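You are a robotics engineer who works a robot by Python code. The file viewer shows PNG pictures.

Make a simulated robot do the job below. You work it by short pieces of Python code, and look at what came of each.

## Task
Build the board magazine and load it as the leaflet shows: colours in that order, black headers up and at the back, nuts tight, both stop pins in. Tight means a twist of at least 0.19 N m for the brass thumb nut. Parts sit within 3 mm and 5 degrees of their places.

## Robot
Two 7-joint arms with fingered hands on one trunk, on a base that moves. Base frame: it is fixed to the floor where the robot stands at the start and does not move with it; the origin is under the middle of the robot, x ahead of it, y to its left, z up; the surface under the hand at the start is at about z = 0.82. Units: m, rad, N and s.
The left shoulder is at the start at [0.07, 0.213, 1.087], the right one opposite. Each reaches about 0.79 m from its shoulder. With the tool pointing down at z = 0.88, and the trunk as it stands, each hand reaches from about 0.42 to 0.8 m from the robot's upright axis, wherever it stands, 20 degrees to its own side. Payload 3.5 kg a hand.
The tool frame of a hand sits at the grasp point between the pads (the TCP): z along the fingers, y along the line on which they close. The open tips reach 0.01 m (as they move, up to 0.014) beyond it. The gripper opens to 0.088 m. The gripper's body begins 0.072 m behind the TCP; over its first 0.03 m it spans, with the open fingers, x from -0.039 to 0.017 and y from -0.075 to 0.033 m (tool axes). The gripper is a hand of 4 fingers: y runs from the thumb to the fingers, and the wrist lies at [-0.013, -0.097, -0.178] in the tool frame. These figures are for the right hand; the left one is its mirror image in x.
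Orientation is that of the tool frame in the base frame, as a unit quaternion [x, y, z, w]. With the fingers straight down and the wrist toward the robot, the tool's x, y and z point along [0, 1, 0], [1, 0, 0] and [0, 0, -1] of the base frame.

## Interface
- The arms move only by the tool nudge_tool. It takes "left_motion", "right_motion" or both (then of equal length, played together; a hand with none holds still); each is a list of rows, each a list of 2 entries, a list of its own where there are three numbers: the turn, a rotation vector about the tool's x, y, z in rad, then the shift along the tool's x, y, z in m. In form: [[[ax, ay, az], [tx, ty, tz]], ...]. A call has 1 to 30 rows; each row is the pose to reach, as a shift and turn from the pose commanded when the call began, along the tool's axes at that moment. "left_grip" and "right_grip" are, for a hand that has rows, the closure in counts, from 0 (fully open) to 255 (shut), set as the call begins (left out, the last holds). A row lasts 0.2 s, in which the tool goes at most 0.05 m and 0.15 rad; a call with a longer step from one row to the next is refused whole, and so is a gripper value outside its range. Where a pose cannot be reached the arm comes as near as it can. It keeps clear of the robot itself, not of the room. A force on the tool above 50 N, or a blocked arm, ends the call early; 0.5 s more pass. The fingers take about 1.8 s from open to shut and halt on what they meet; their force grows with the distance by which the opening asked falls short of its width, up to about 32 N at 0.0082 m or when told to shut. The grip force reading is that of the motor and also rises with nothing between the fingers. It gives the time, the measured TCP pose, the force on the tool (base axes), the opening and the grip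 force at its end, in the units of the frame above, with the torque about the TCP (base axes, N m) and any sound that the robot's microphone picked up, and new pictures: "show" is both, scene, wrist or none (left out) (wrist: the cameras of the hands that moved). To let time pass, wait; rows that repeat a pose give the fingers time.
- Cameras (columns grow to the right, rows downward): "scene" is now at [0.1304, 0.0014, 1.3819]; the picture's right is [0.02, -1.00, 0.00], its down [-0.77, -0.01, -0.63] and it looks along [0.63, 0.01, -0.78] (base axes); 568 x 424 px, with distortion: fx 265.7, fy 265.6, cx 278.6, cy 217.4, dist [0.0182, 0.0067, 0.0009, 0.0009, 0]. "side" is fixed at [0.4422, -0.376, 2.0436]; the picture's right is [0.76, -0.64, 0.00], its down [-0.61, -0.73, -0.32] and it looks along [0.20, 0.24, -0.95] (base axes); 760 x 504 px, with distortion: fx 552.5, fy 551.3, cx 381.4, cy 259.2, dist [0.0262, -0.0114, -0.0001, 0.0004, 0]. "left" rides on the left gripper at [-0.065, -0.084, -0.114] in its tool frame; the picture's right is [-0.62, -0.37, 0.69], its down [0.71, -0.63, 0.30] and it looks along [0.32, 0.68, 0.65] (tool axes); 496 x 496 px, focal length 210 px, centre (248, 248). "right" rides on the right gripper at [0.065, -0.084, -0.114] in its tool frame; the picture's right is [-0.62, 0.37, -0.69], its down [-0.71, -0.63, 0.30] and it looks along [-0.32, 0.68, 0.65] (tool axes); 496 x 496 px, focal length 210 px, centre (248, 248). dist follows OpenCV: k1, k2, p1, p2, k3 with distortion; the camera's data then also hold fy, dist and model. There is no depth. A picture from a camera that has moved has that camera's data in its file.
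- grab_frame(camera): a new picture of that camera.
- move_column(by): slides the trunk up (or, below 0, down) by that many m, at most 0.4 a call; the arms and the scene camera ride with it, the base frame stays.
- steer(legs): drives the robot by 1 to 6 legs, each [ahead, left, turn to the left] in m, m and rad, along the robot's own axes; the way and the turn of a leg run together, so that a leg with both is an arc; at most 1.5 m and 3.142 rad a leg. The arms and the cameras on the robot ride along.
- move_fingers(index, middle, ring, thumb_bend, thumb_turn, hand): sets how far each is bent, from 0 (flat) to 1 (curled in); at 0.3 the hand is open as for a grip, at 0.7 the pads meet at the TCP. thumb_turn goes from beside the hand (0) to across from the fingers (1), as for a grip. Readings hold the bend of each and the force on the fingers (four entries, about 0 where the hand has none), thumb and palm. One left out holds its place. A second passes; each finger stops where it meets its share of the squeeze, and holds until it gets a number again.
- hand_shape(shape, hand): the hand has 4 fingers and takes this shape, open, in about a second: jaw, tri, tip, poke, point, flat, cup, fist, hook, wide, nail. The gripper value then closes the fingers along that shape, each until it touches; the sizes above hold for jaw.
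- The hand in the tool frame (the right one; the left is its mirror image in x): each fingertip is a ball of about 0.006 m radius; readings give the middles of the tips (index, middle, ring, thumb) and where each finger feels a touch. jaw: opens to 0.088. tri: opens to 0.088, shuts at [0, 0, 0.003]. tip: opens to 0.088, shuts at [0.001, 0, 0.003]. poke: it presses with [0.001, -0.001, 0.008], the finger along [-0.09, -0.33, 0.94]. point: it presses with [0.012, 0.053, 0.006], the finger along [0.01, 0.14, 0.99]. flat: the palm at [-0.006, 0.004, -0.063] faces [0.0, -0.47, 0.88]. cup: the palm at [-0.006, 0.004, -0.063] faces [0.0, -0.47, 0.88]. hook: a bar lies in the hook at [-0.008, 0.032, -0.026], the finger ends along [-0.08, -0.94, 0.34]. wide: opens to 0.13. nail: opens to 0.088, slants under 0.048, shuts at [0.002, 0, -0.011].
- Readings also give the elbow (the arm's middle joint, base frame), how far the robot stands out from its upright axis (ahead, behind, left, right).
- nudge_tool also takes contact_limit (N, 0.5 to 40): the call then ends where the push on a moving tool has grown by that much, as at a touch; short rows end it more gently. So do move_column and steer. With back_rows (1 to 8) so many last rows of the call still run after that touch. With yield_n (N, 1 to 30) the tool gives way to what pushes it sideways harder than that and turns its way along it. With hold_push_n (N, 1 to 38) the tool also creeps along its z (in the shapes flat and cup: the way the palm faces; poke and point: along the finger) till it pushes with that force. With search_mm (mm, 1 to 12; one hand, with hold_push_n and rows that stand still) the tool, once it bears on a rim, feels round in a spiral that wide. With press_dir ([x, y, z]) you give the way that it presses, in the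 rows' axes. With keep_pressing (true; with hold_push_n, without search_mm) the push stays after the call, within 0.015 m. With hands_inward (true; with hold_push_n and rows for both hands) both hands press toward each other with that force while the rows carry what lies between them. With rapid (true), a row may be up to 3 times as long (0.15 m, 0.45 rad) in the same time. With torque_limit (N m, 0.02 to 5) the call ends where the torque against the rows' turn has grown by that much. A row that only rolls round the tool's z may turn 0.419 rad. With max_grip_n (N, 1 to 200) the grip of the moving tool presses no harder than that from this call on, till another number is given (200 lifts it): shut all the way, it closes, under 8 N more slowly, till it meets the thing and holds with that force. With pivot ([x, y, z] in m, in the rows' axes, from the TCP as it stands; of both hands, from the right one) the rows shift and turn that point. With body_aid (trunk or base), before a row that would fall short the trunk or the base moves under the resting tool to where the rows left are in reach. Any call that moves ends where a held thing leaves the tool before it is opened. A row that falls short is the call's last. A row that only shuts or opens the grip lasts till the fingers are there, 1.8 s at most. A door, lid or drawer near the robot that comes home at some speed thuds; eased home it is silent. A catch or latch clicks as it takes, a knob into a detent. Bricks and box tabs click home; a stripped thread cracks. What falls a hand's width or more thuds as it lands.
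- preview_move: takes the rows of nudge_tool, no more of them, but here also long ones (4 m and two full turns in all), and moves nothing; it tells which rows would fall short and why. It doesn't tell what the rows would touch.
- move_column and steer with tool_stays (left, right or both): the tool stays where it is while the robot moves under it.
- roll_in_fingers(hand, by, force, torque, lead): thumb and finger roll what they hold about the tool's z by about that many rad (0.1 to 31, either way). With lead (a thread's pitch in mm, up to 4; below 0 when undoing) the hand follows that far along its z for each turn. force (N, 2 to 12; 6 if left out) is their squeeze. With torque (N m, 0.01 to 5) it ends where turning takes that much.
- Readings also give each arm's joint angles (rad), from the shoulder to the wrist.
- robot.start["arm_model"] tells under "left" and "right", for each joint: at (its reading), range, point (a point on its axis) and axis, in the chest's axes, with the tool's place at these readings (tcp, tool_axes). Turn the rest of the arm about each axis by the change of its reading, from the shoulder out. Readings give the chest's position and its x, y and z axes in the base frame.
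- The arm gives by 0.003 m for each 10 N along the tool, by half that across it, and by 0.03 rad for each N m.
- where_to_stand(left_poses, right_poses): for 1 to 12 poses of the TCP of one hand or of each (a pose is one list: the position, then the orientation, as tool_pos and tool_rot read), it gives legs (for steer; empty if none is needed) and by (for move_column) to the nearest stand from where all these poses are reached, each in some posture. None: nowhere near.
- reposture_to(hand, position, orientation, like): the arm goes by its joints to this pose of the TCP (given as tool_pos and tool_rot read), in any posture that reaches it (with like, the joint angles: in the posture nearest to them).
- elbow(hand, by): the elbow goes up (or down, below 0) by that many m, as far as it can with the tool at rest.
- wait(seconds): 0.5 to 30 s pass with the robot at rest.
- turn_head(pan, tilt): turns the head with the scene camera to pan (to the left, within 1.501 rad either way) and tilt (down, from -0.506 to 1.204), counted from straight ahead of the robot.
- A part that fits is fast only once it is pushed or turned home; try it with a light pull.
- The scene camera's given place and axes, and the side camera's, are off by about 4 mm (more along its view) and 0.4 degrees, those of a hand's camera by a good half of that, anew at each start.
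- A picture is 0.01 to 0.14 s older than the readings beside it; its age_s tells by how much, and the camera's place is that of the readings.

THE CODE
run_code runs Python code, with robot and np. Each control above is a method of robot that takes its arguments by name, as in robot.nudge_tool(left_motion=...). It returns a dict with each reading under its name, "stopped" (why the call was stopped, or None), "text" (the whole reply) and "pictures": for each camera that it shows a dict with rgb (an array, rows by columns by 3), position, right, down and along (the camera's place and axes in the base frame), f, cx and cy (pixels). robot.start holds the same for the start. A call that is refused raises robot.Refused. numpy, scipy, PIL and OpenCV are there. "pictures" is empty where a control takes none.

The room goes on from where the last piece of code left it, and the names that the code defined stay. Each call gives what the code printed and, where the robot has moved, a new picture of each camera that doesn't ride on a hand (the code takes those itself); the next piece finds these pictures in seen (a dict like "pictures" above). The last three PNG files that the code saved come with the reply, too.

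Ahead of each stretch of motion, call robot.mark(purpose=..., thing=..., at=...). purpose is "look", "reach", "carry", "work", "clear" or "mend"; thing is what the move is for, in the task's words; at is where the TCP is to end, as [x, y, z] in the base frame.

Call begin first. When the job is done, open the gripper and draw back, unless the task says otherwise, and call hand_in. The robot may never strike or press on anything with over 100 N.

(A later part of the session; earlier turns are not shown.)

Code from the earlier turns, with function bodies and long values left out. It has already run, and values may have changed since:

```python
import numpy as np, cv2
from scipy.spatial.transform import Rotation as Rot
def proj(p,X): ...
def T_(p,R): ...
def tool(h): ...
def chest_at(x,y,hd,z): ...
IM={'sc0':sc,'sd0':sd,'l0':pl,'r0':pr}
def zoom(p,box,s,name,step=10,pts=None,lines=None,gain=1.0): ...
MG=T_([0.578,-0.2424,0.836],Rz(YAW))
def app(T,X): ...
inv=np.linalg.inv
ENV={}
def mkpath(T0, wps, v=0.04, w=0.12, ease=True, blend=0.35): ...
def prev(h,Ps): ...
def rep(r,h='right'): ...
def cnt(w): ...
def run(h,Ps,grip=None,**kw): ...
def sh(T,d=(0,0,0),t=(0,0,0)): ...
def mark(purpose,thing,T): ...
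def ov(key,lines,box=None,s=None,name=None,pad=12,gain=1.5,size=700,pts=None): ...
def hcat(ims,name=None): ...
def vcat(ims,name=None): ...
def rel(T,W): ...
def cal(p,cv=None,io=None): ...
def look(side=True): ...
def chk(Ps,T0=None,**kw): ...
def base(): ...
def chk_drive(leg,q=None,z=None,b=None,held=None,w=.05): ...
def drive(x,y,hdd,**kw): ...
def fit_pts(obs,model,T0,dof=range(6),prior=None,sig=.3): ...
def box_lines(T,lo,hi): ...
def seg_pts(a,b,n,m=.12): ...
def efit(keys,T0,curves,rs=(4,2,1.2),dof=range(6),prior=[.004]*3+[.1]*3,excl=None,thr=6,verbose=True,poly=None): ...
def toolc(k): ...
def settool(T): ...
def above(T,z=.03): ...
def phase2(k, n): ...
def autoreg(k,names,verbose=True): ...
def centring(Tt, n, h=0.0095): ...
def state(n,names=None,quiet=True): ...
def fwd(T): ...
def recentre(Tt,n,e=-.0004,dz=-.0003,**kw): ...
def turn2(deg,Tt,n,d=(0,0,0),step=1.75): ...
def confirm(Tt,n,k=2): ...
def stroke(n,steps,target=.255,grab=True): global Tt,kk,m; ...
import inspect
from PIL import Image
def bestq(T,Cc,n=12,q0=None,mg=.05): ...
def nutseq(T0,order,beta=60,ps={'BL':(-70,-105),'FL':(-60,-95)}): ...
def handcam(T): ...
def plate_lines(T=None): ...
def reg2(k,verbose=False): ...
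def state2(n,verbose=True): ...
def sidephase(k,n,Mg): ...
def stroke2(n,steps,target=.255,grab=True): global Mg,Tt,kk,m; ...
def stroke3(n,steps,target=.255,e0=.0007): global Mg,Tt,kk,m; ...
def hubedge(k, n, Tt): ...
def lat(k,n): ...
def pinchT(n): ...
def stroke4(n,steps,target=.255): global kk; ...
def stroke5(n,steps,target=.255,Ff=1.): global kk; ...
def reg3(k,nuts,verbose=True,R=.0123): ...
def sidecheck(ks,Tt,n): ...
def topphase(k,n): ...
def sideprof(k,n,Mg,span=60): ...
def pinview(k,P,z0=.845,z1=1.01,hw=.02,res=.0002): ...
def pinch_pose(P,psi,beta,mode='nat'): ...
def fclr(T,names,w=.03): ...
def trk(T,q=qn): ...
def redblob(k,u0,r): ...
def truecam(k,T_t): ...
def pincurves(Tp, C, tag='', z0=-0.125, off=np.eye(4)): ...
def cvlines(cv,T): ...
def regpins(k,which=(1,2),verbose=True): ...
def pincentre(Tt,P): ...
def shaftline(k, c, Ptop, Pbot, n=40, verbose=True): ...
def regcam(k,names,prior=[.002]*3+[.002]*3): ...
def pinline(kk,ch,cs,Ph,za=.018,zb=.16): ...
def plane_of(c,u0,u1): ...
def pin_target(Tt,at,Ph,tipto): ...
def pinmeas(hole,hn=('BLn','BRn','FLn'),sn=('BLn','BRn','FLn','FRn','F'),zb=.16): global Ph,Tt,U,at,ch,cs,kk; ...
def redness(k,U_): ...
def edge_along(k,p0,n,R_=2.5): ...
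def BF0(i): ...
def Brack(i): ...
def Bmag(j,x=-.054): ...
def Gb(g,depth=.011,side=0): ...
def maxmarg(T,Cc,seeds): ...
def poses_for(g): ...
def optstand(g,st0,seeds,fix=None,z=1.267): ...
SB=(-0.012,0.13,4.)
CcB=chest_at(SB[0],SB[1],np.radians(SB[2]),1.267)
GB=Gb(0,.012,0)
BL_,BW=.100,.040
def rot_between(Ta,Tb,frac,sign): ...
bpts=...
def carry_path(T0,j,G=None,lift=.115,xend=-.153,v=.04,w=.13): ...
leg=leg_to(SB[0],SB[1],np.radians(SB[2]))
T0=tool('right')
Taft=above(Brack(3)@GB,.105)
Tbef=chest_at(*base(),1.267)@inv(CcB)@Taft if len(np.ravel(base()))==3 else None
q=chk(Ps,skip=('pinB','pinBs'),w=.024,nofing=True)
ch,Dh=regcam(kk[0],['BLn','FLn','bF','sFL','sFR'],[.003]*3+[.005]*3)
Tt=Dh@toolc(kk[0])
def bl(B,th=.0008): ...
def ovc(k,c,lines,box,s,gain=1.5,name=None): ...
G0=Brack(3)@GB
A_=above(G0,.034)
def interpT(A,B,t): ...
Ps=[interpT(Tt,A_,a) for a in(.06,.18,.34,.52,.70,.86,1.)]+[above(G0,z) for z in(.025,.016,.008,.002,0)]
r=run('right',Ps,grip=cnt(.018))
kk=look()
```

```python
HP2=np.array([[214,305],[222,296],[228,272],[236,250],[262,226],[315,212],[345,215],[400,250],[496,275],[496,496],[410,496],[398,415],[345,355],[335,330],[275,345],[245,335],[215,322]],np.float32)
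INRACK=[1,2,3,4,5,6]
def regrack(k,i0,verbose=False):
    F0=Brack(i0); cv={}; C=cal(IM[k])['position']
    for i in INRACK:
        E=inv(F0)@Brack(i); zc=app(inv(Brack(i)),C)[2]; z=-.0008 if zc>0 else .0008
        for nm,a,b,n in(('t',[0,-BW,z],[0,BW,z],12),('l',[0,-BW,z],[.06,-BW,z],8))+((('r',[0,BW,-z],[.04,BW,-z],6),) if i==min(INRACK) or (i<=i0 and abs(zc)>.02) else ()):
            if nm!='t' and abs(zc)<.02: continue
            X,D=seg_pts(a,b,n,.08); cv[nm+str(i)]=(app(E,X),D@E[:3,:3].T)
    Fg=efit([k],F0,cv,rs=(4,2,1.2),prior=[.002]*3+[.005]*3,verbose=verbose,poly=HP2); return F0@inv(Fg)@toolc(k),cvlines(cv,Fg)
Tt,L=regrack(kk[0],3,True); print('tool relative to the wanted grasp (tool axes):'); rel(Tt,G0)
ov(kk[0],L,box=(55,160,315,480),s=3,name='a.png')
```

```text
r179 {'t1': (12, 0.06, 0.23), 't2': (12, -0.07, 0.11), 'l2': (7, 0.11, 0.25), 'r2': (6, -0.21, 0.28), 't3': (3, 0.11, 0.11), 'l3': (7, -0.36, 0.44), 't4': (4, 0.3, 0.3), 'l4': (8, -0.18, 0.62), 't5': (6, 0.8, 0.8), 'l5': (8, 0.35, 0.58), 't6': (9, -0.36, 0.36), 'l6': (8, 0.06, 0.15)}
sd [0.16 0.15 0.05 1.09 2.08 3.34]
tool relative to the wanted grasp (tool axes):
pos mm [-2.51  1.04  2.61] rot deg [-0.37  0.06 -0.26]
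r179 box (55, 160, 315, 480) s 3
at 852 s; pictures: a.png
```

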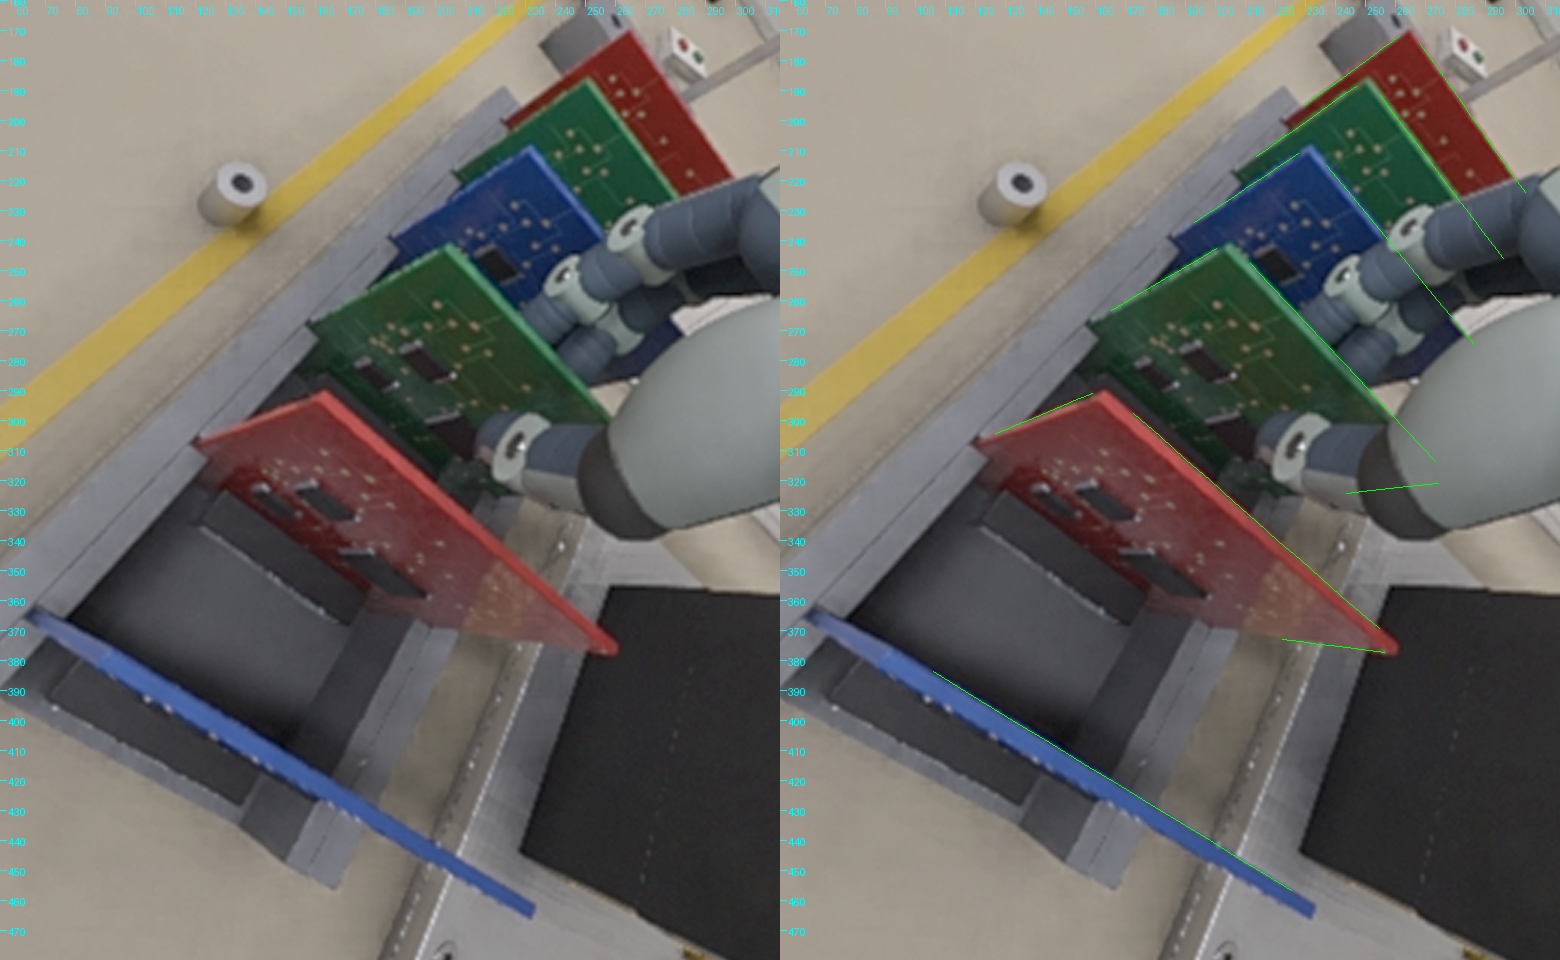

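```python
settool(Tt); r=run('right',[G0]*6,grip=255,max_grip_n=20); print(r['right_fingertips'],r.get('right_touch'))
kk=look(); Tt,L=regrack(kk[0],3,True); rel(Tt,G0)
ov(kk[0],L,box=(55,160,315,480),s=3,name='a.png')
Ps=carry_path(tool('right'),1); prev('right',Ps)
```

```text
t 853.7 stopped: None | pos [0.5941, -0.0724, 0.9172] F [5.6, -0.1, 0.0] M [0.03, -0.04, -0.05] w 0.0001 ff 20.1
  q [1.981, 0.173, 0.017, 1.585, -0.019, 0.244, -0.173] elbow [0.356, -0.1053, 1.3566] chest [-0.0052, 0.1347, 1.2672] fingers [16.8, 7.5, 0.1, 0.0, 19.6, 0.0]
  extra {'left_mean force': [-0.06, 0.05, 0.01], 'right_mean force': [1.9, 0.41, 0.24], 'right_touch': [[0.0095, -0.0007, 0.0037], [-0.0092, -0.0015, 0.003], None, [0.0011, -0.0033, 0.0027]], "right joints allow a turn about the tool's z of": [1.571, -1.571]}
  err mm [0.52   0.6713 1.7   ] deg [-0.1739  0.3178 -0.5234]
[[0.0092, 0.002, 0.0031], [-0.0075, 0.0019, 0.003], [-0.0218, -0.0063, -0.0502], [-0.0004, -0.0053, 0.0021]] [[0.0095, -0.0007, 0.0037], [-0.0092, -0.0015, 0.003], None, [0.0011, -0.0033, 0.0027]]
r180 {'t1': (12, 0.03, 0.3), 't2': (12, -0.04, 0.12), 'l2': (8, -0.1, 0.54), 'r2': (3, 0.06, 0.15), 't3': (3, -0.94, 0.94), 'l3': (8, 0.29, 0.29), 't4': (3, 0.48, 0.48), 'l4': (8, -0.28, 0.36), 't5': (6, 0.9, 0.98), 'l5': (8, -0.45, 0.45), 't6': (9, -0.06, 0.06), 'l6': (8, 0.29, 0.29)}
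sd [0.17 0.16 0.05 1.04 1.61 3.93]
pos mm [-0.66  2.2   1.11] rot deg [-0.25  0.44  0.44]
r180 box (55, 160, 315, 480) s 3
every row is in reach
at 854 s; pictures: scene, side, a.png
```

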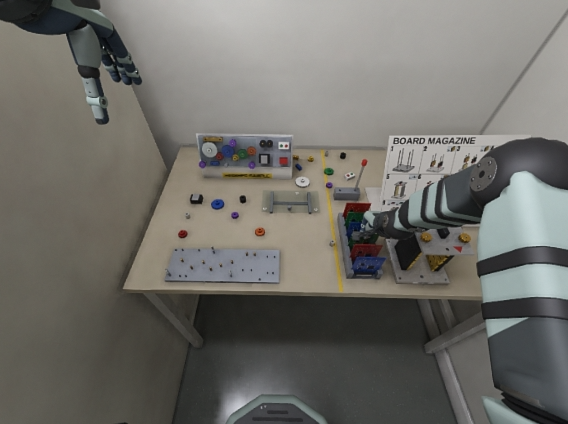

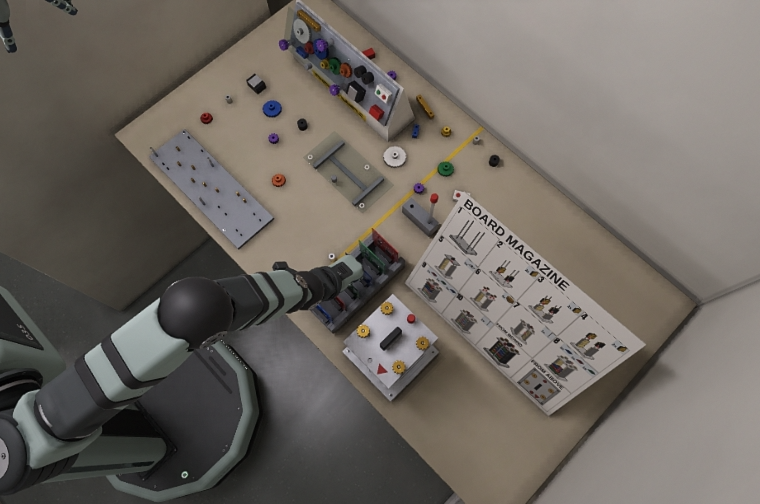

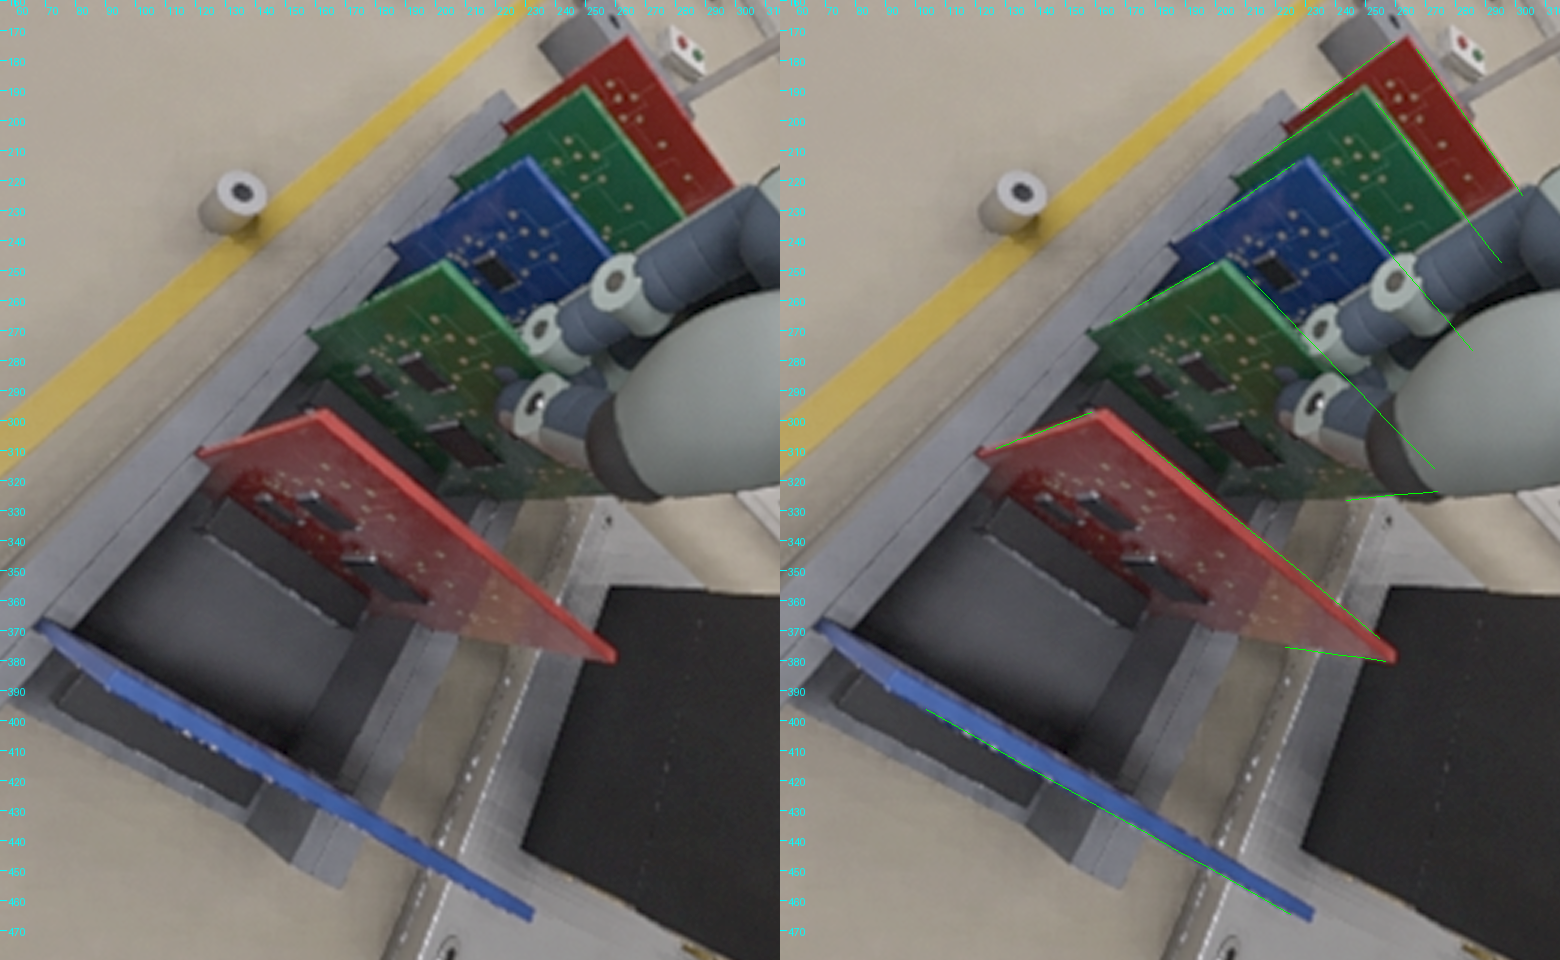

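```python
mark('carry','green board (first)',Bmag(1,-.115)@GB)
T0=tool('right'); T1=sh(T0,t_tool=(0,.003,0)) if 't_tool' in inspect.signature(sh).parameters else sh(T0,(0,0,0),(0,.003,0))
r=run('right',[T1,above(T1,.001),above(T1,.004)])
if abs(r['right_wrist_force'][0])<2.5 and abs(r['right_wrist_force'][2])<4:
    T1=tool('right'); r=run('right',[above(T1,z) for z in(.005,.014,.026,.04,.055,.066,.07)]); print(r['right_fingertips'],r.get('right_touch'))
kk=look(); Image.fromarray(IM[kk[0]]['rgb']).resize((992,992),Image.BICUBIC).save('a.png')
```

```text
t 854.9 stopped: None | pos [0.5957, -0.0716, 0.9218] F [0.2, 0.3, -0.8] M [0.03, -0.04, -0.01] w 0.0001 ff 19.7
  q [1.99, 0.169, 0.019, 1.581, -0.016, 0.23, -0.169] elbow [0.3579, -0.1033, 1.3626] chest [-0.0078, 0.1323, 1.2678] fingers [14.1, 9.4, 0.0, 0.0, 21.1, 0.0]
  extra {'right_touch': [[0.0025, -0.0011, 0.0032], [-0.0065, -0.0012, 0.0023], None, [-0.001, -0.003, 0.0024]], "right joints allow a turn about the tool's z of": [1.571, -1.571]}
  err mm [-1.3936  0.605   0.6172] deg [-0.0831  0.0785  0.162 ]
t 856.8 stopped: None | pos [0.5952, -0.0718, 0.9918] F [-0.5, 0.0, 0.4] M [0.01, -0.04, -0.02] w 0.0001 ff 20.1
  q [2.196, 0.168, 0.005, 1.688, 0.007, 0.134, -0.164] elbow [0.3307, -0.1081, 1.4135] chest [-0.0078, 0.1322, 1.2678] fingers [13.2, 10.2, 0.0, 0.0, 21.0, 0.0]
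  extra {'right_touch': [[0.0028, -0.0007, 0.0023], [-0.0044, -0.0013, 0.0018], None, [-0.0003, -0.0025, 0.0024]], "right joints allow a turn about the tool's z of": [2.269, -1.92]}
  err mm [-0.5 -0.2  0. ] deg [ 0.0782  0.0837 -0.0005]
[[0.0036, 0.0001, 0.0026], [-0.0057, 0.0017, 0.0028], [-0.0214, -0.0037, -0.0555], [-0.0022, -0.0068, 0.0025]] [[0.0028, -0.0007, 0.0023], [-0.0044, -0.0013, 0.0018], None, [-0.0003, -0.0025, 0.0024]]
at 857 s; pictures: scene, side, a.png
```

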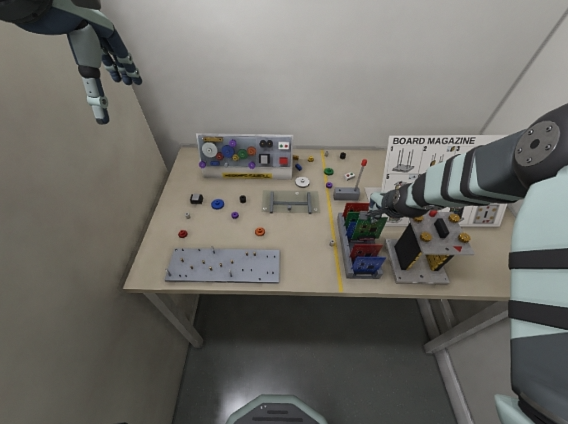

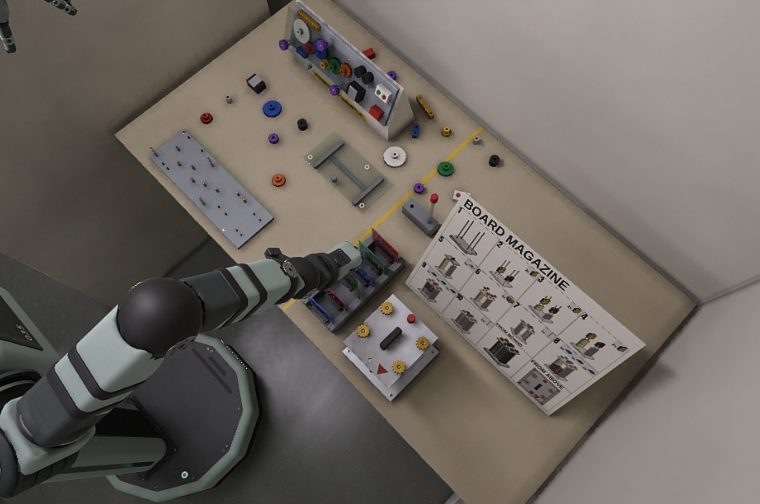

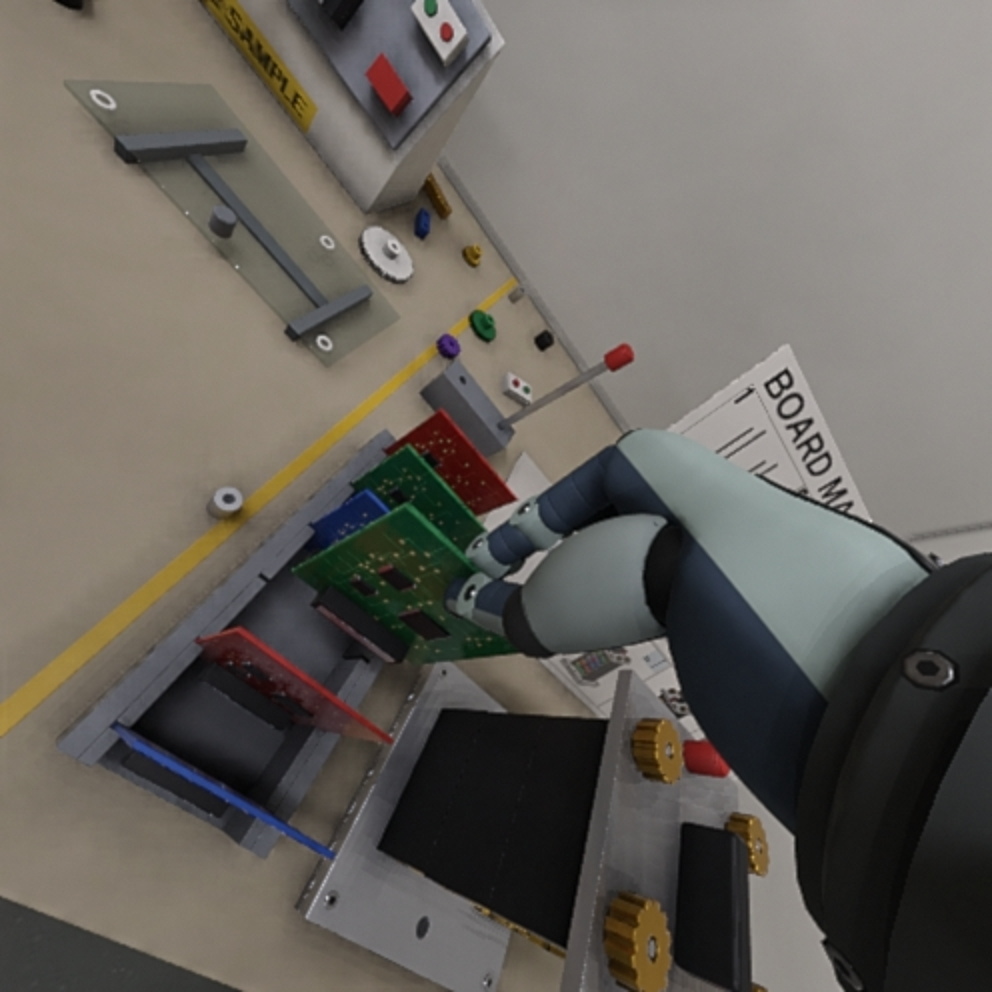

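```python
def brdcurves(L_=BL_,hd=(.082,.100,.025,.009)):
    t=.0008; cv={'near':seg_pts([0,-BW,-t],[0,-.012,-t],8,.1),'sideA':seg_pts([0,-BW,-t],[L_,-BW,-t],16,.05),'sideB':seg_pts([0,BW,t],[L_,BW,t],16,.05),
        'farA':seg_pts([L_,-BW,t],[L_,-.029,t],4,.15)}
    return cv
def brdlines(B,L_=BL_): return box_lines(B,[0,-BW,-.0008],[L_,BW,.0008])+box_lines(B,[L_-.018,-.025,.0008],[L_,.025,.0098])
Bn=toolc(kk[0])@inv(GB); Bn=sh(Bn,(0,0,0),(0,0,.0025))
ov(kk[0],brdlines(Bn),box=(135,235,285,345),s=5.5,name='a.png')
```

```text
r181 box (135, 235, 285, 345) s 5.5
at 857 s; pictures: a.png
```

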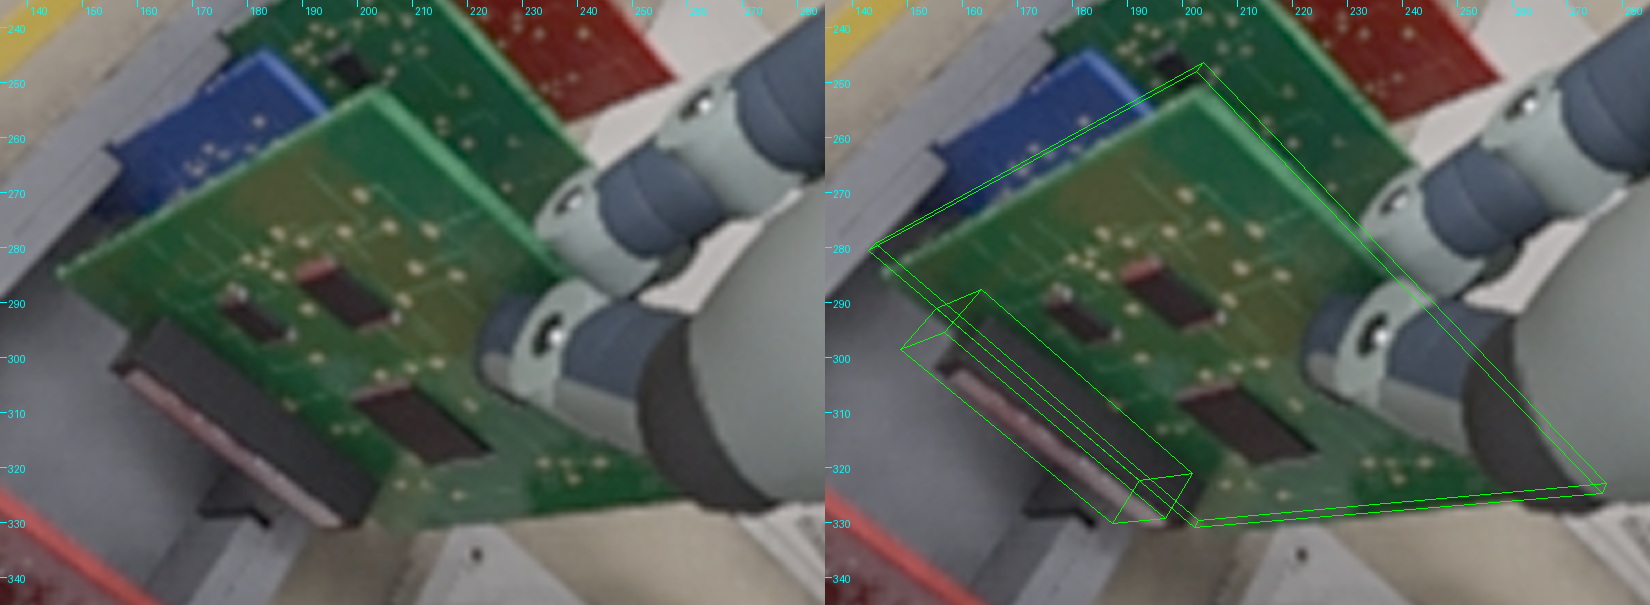

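```python
t=.0008
Bm={'nA':np.array([0,-BW,-t]),'fA':np.array([BL_,-BW,0]),'fB':np.array([BL_,BW,t])}
B1=fit_pts({(kk[0],'nA'):np.array([203.2,250.6]),(kk[0],'fA'):np.array([145.2,284.3]),(kk[0],'fB'):np.array([206.5,332.2])},Bm,Bn,prior=[.003,.004,.002,.15,.1,.1],sig=.5); rel(B1,Bn)
cv=brdcurves(); B2=efit([kk[0]],B1,cv,rs=(2.5,1.5,1.2),prior=[.003]*3+[.1]*3,poly=HP2); rel(B2,Bn)
a=ov(kk[0],brdlines(B2),box=(135,235,285,345),s=5.5); b=ov(kk[2],brdlines(B2),box=(340,200,400,250),s=13); vcat([a,b],'a.png')
print('board in tool',); rel(inv(toolc(kk[0]))@B2,inv(GB))
```

```text
res px {'r181nA': (0.0, -0.1), 'r181fA': (0.1, 0.1), 'r181fB': (-0.1, -0.1)} sd [1.52 0.47 1.18 8.92 8.   4.35]
pos mm [-0.98  1.33  0.95] rot deg [-2.31  0.23  1.5 ]
r181 {'near': (6, 0.01, 0.04), 'sideA': (16, 0.02, 0.07), 'sideB': (5, -0.07, 0.16), 'farA': (4, -0.04, 0.07)}
sd [2.11 0.55 1.24 9.67 8.26 3.84]
pos mm [-1.04  1.16  0.72] rot deg [-2.16  0.05  1.51]
r181 box (135, 235, 285, 345) s 5.5
sc181 box (340, 200, 400, 250) s 13
board in tool
pos mm [-1.04  1.16  3.22] rot deg [-2.16  0.05  1.51]
at 857 s; pictures: a.png
```

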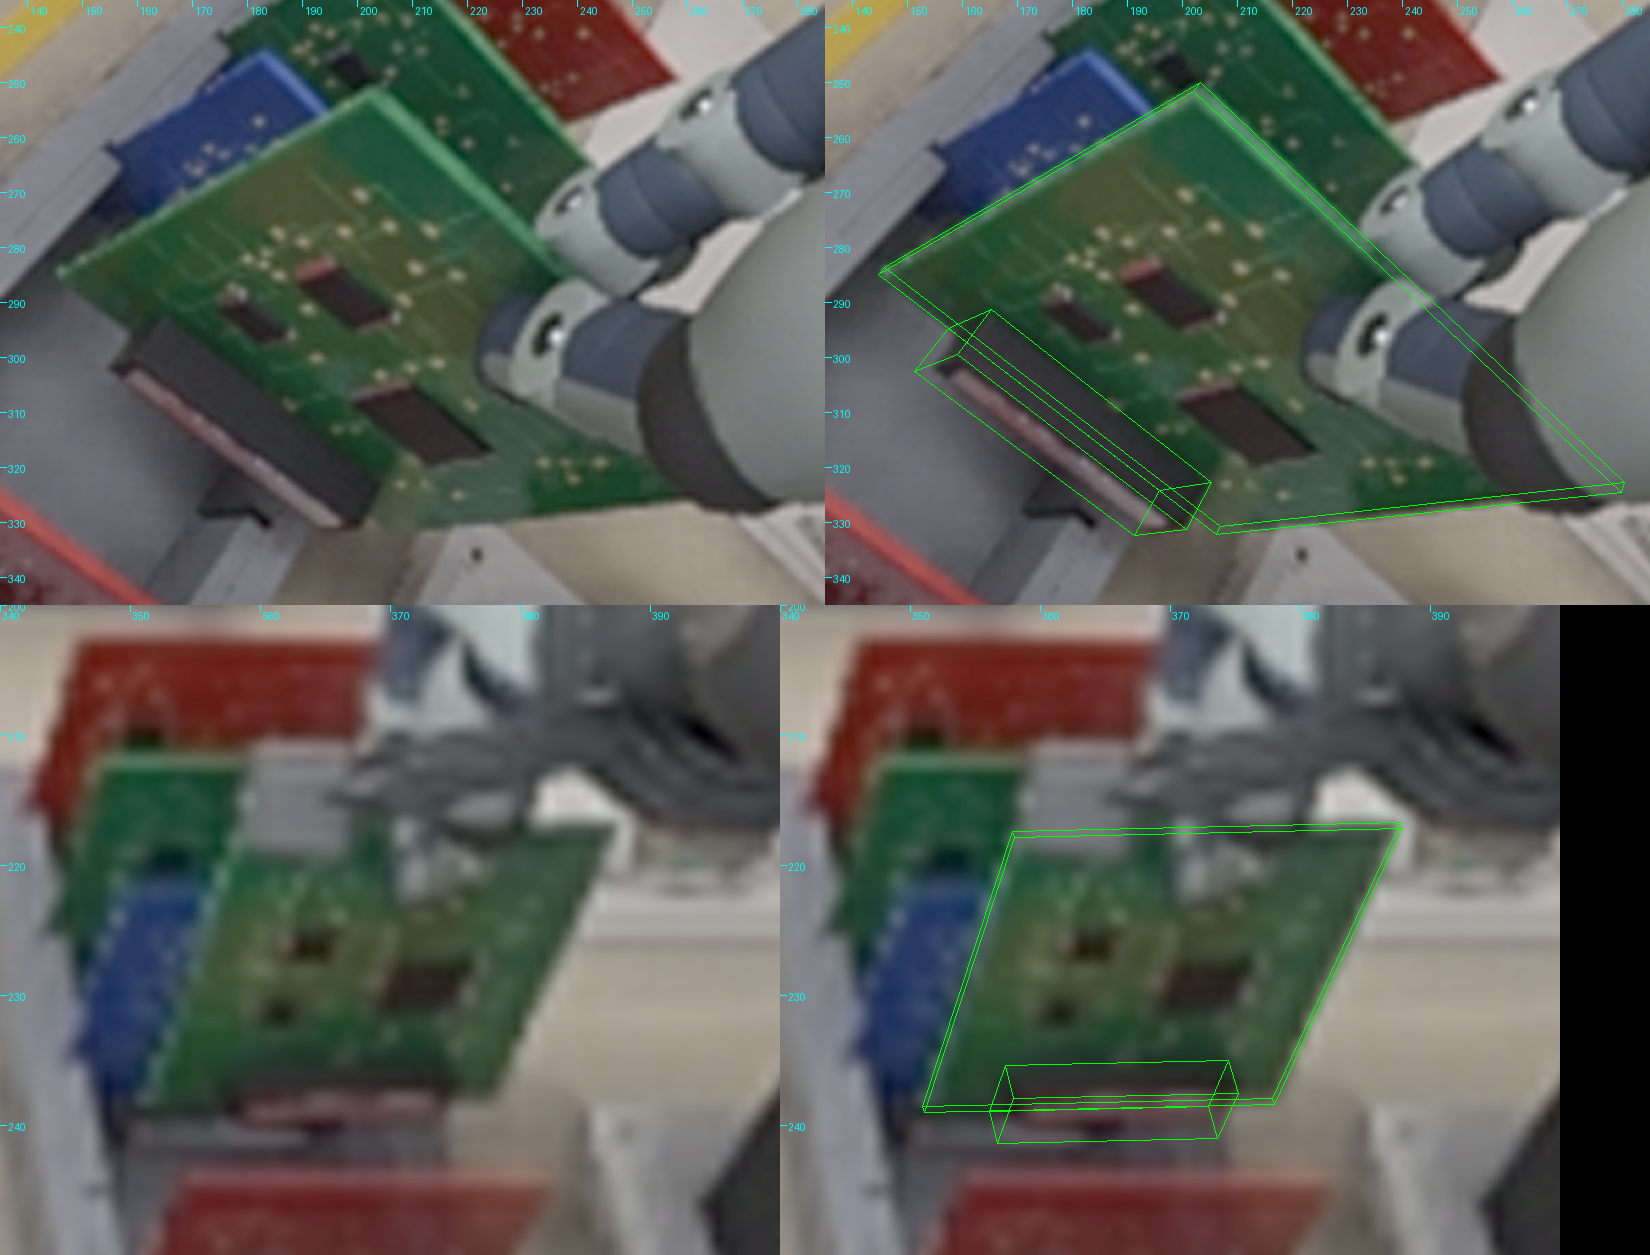

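```python
GH=inv(B2)@toolc(kk[0]); INRACK.remove(3); ENV.pop('brd3'); T0=tool('right')
def carry2(T0,j,G,dz=.004,xend=-.155,v=.04,w=.13):
    Ps=carry_path(T0,j,T_(G[:3,3]+[0,0,dz],G[:3,:3]),xend=xend,v=v,w=w); return Ps+[Ps[-1]]
Ps=carry2(T0,1,GH); chk(Ps,w=.004,held=app(inv(GH),bpts),skip=('rack',)); prev('right',Ps)
r=run('right',Ps); print(r['right_fingertips'],r.get('right_touch'))
kk=look(); Image.fromarray(IM[kk[0]]['rgb']).resize((992,992),Image.BICUBIC).save('a.png')
```

```text
84 rows; ik err 0.0002; margin 0.18; q [ 2.79  1.89 -0.65  1.79 -0.39  0.29  1.22] elbow [ 0.078 -0.35   1.157] 
   [(0.012, 'brd1*', 'held', 15), (0.013, 'stackL*', 'held', 80), (0.013, 'stackR*', 'held', 80), (0.014, 'brd2*', 'held', 9), (0.016, 'base*', 'held', 80), (0.021, 'rodFL*', 'held', 80)]
every row is in reach
t 862.8 stopped: None | pos [0.4347, -0.2597, 0.8471] F [-0.3, -0.6, 0.2] M [0.0, 0.03, 0.01] w 0.0001 ff 20.0
  q [2.702, 1.932, -0.513, 1.784, -0.33, 0.269, 1.194] elbow [0.068, -0.3491, 1.1512] chest [-0.0094, 0.1316, 1.2677] fingers [5.5, 11.4, 0.1, 0.0, 16.7, 0.1]
  extra {'right_touch': [[0.0066, -0.001, 0.0032], [-0.0073, 0.0011, 0.0029], None, [-0.002, -0.0023, 0.0013]], "right joints allow a turn about the tool's z of": [1.745, -1.396]}
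  err mm [ 1.2507 -3.3577 -1.8728] deg [0.2472 0.2078 0.001 ]
[[0.0073, 0.0034, 0.0034], [-0.0058, 0.0053, 0.0043], [-0.0211, -0.0032, -0.0562], [-0.0018, -0.0054, 0.0007]] [[0.0066, -0.001, 0.0032], [-0.0073, 0.0011, 0.0029], None, [-0.002, -0.0023, 0.0013]]
at 863 s; pictures: scene, side, a.png
```

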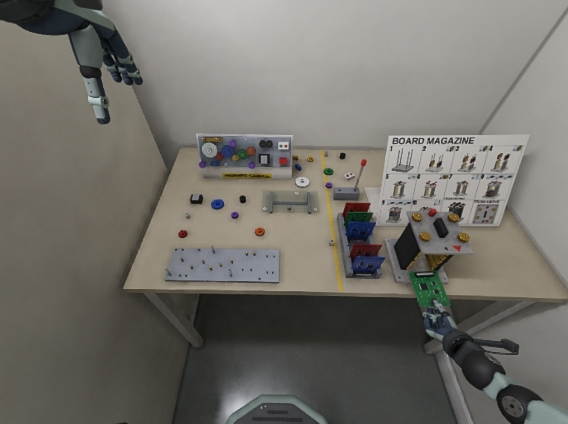

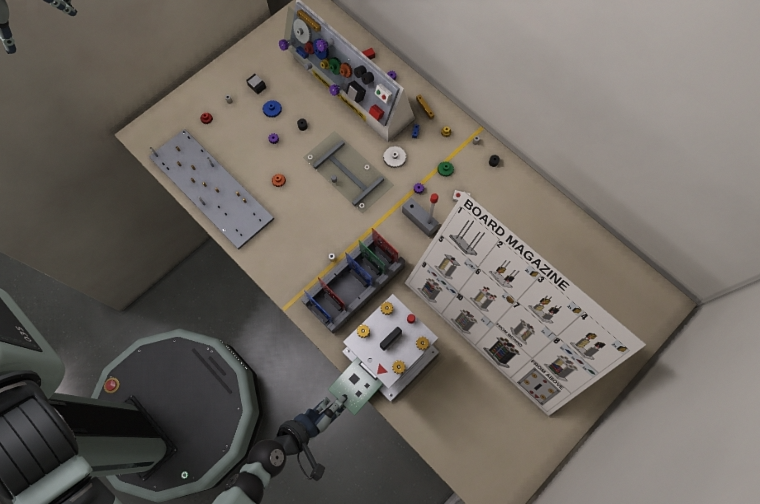

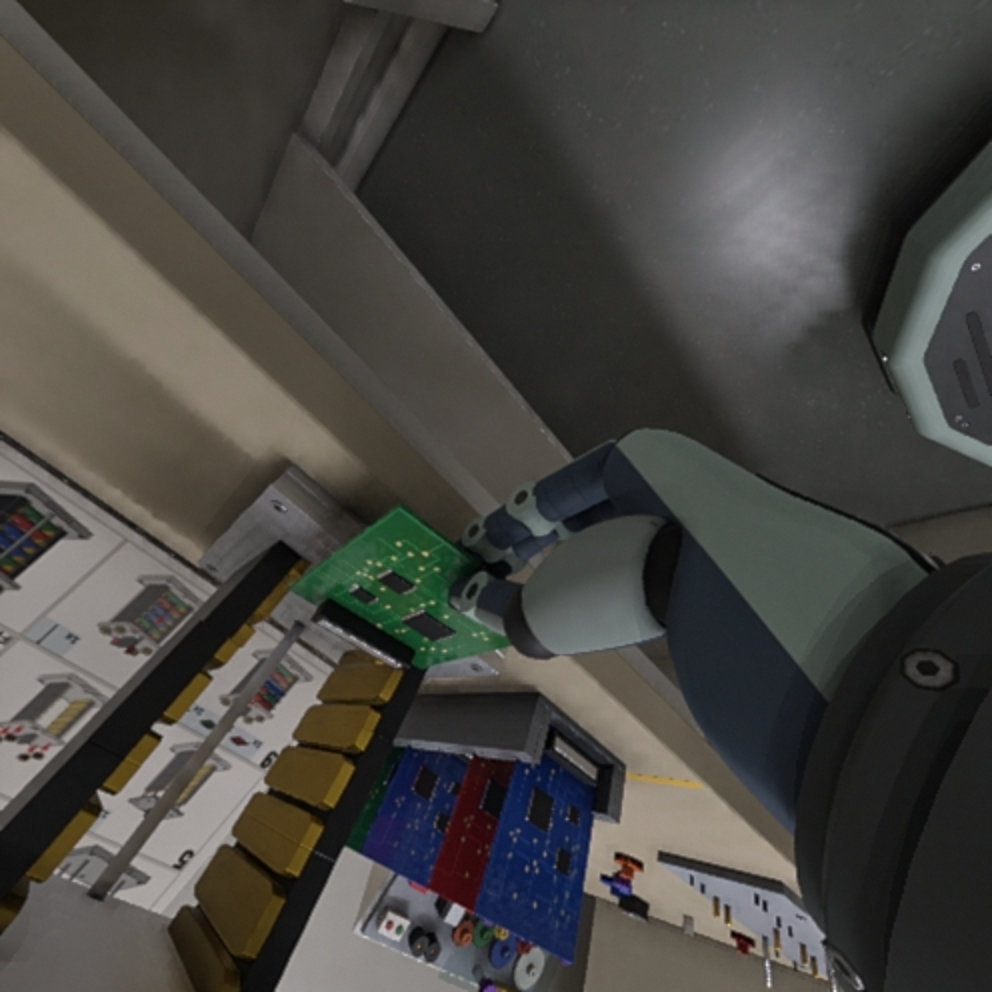

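```python
def mag_lines(M=None,slots=range(1,7)):
    M=MG if M is None else M; L=box_lines(M,[-.078,-.076,-.016],[.074,.076,0])[1:2]
    for s in(1,-1):
        L.append(app(M,[[-.0415,s*.0575,0],[-.0415,s*.0575,.144],[-.0415,s*.0417,.144],[-.0415,s*.0417,0],[-.0415,s*.0575,0]]))
        for j in slots:
            z=.012+.024*(j-1); L.append(app(M,[[-.0415,s*.0417,z],[-.0415,s*.0355,z],[.0415,s*.0355,z]]))
    L.append(app(M,[[.0505,0,0],[.0505,0,.144]])); return L
def rot_img(im,k=2): return im.rotate(90*k,expand=True)
Bn=toolc(kk[0])@inv(GH)
ov(kk[0],brdlines(Bn)+mag_lines(),box=(90,220,270,400),s=5,name='a.png',gain=1.7)
ov(kk[2],brdlines(Bn)+mag_lines(),box=(385,235,465,325),s=9,name='b.png',gain=1.5)
ov(kk[1],brdlines(Bn),box=(320,345,400,425),s=9,name='c.png',gain=1.3)
```

```text
r182 box (90, 220, 270, 400) s 5
sc182 box (385, 235, 465, 325) s 9
sd182 box (320, 345, 400, 425) s 9
at 863 s; pictures: a.png, b.png, c.png
```

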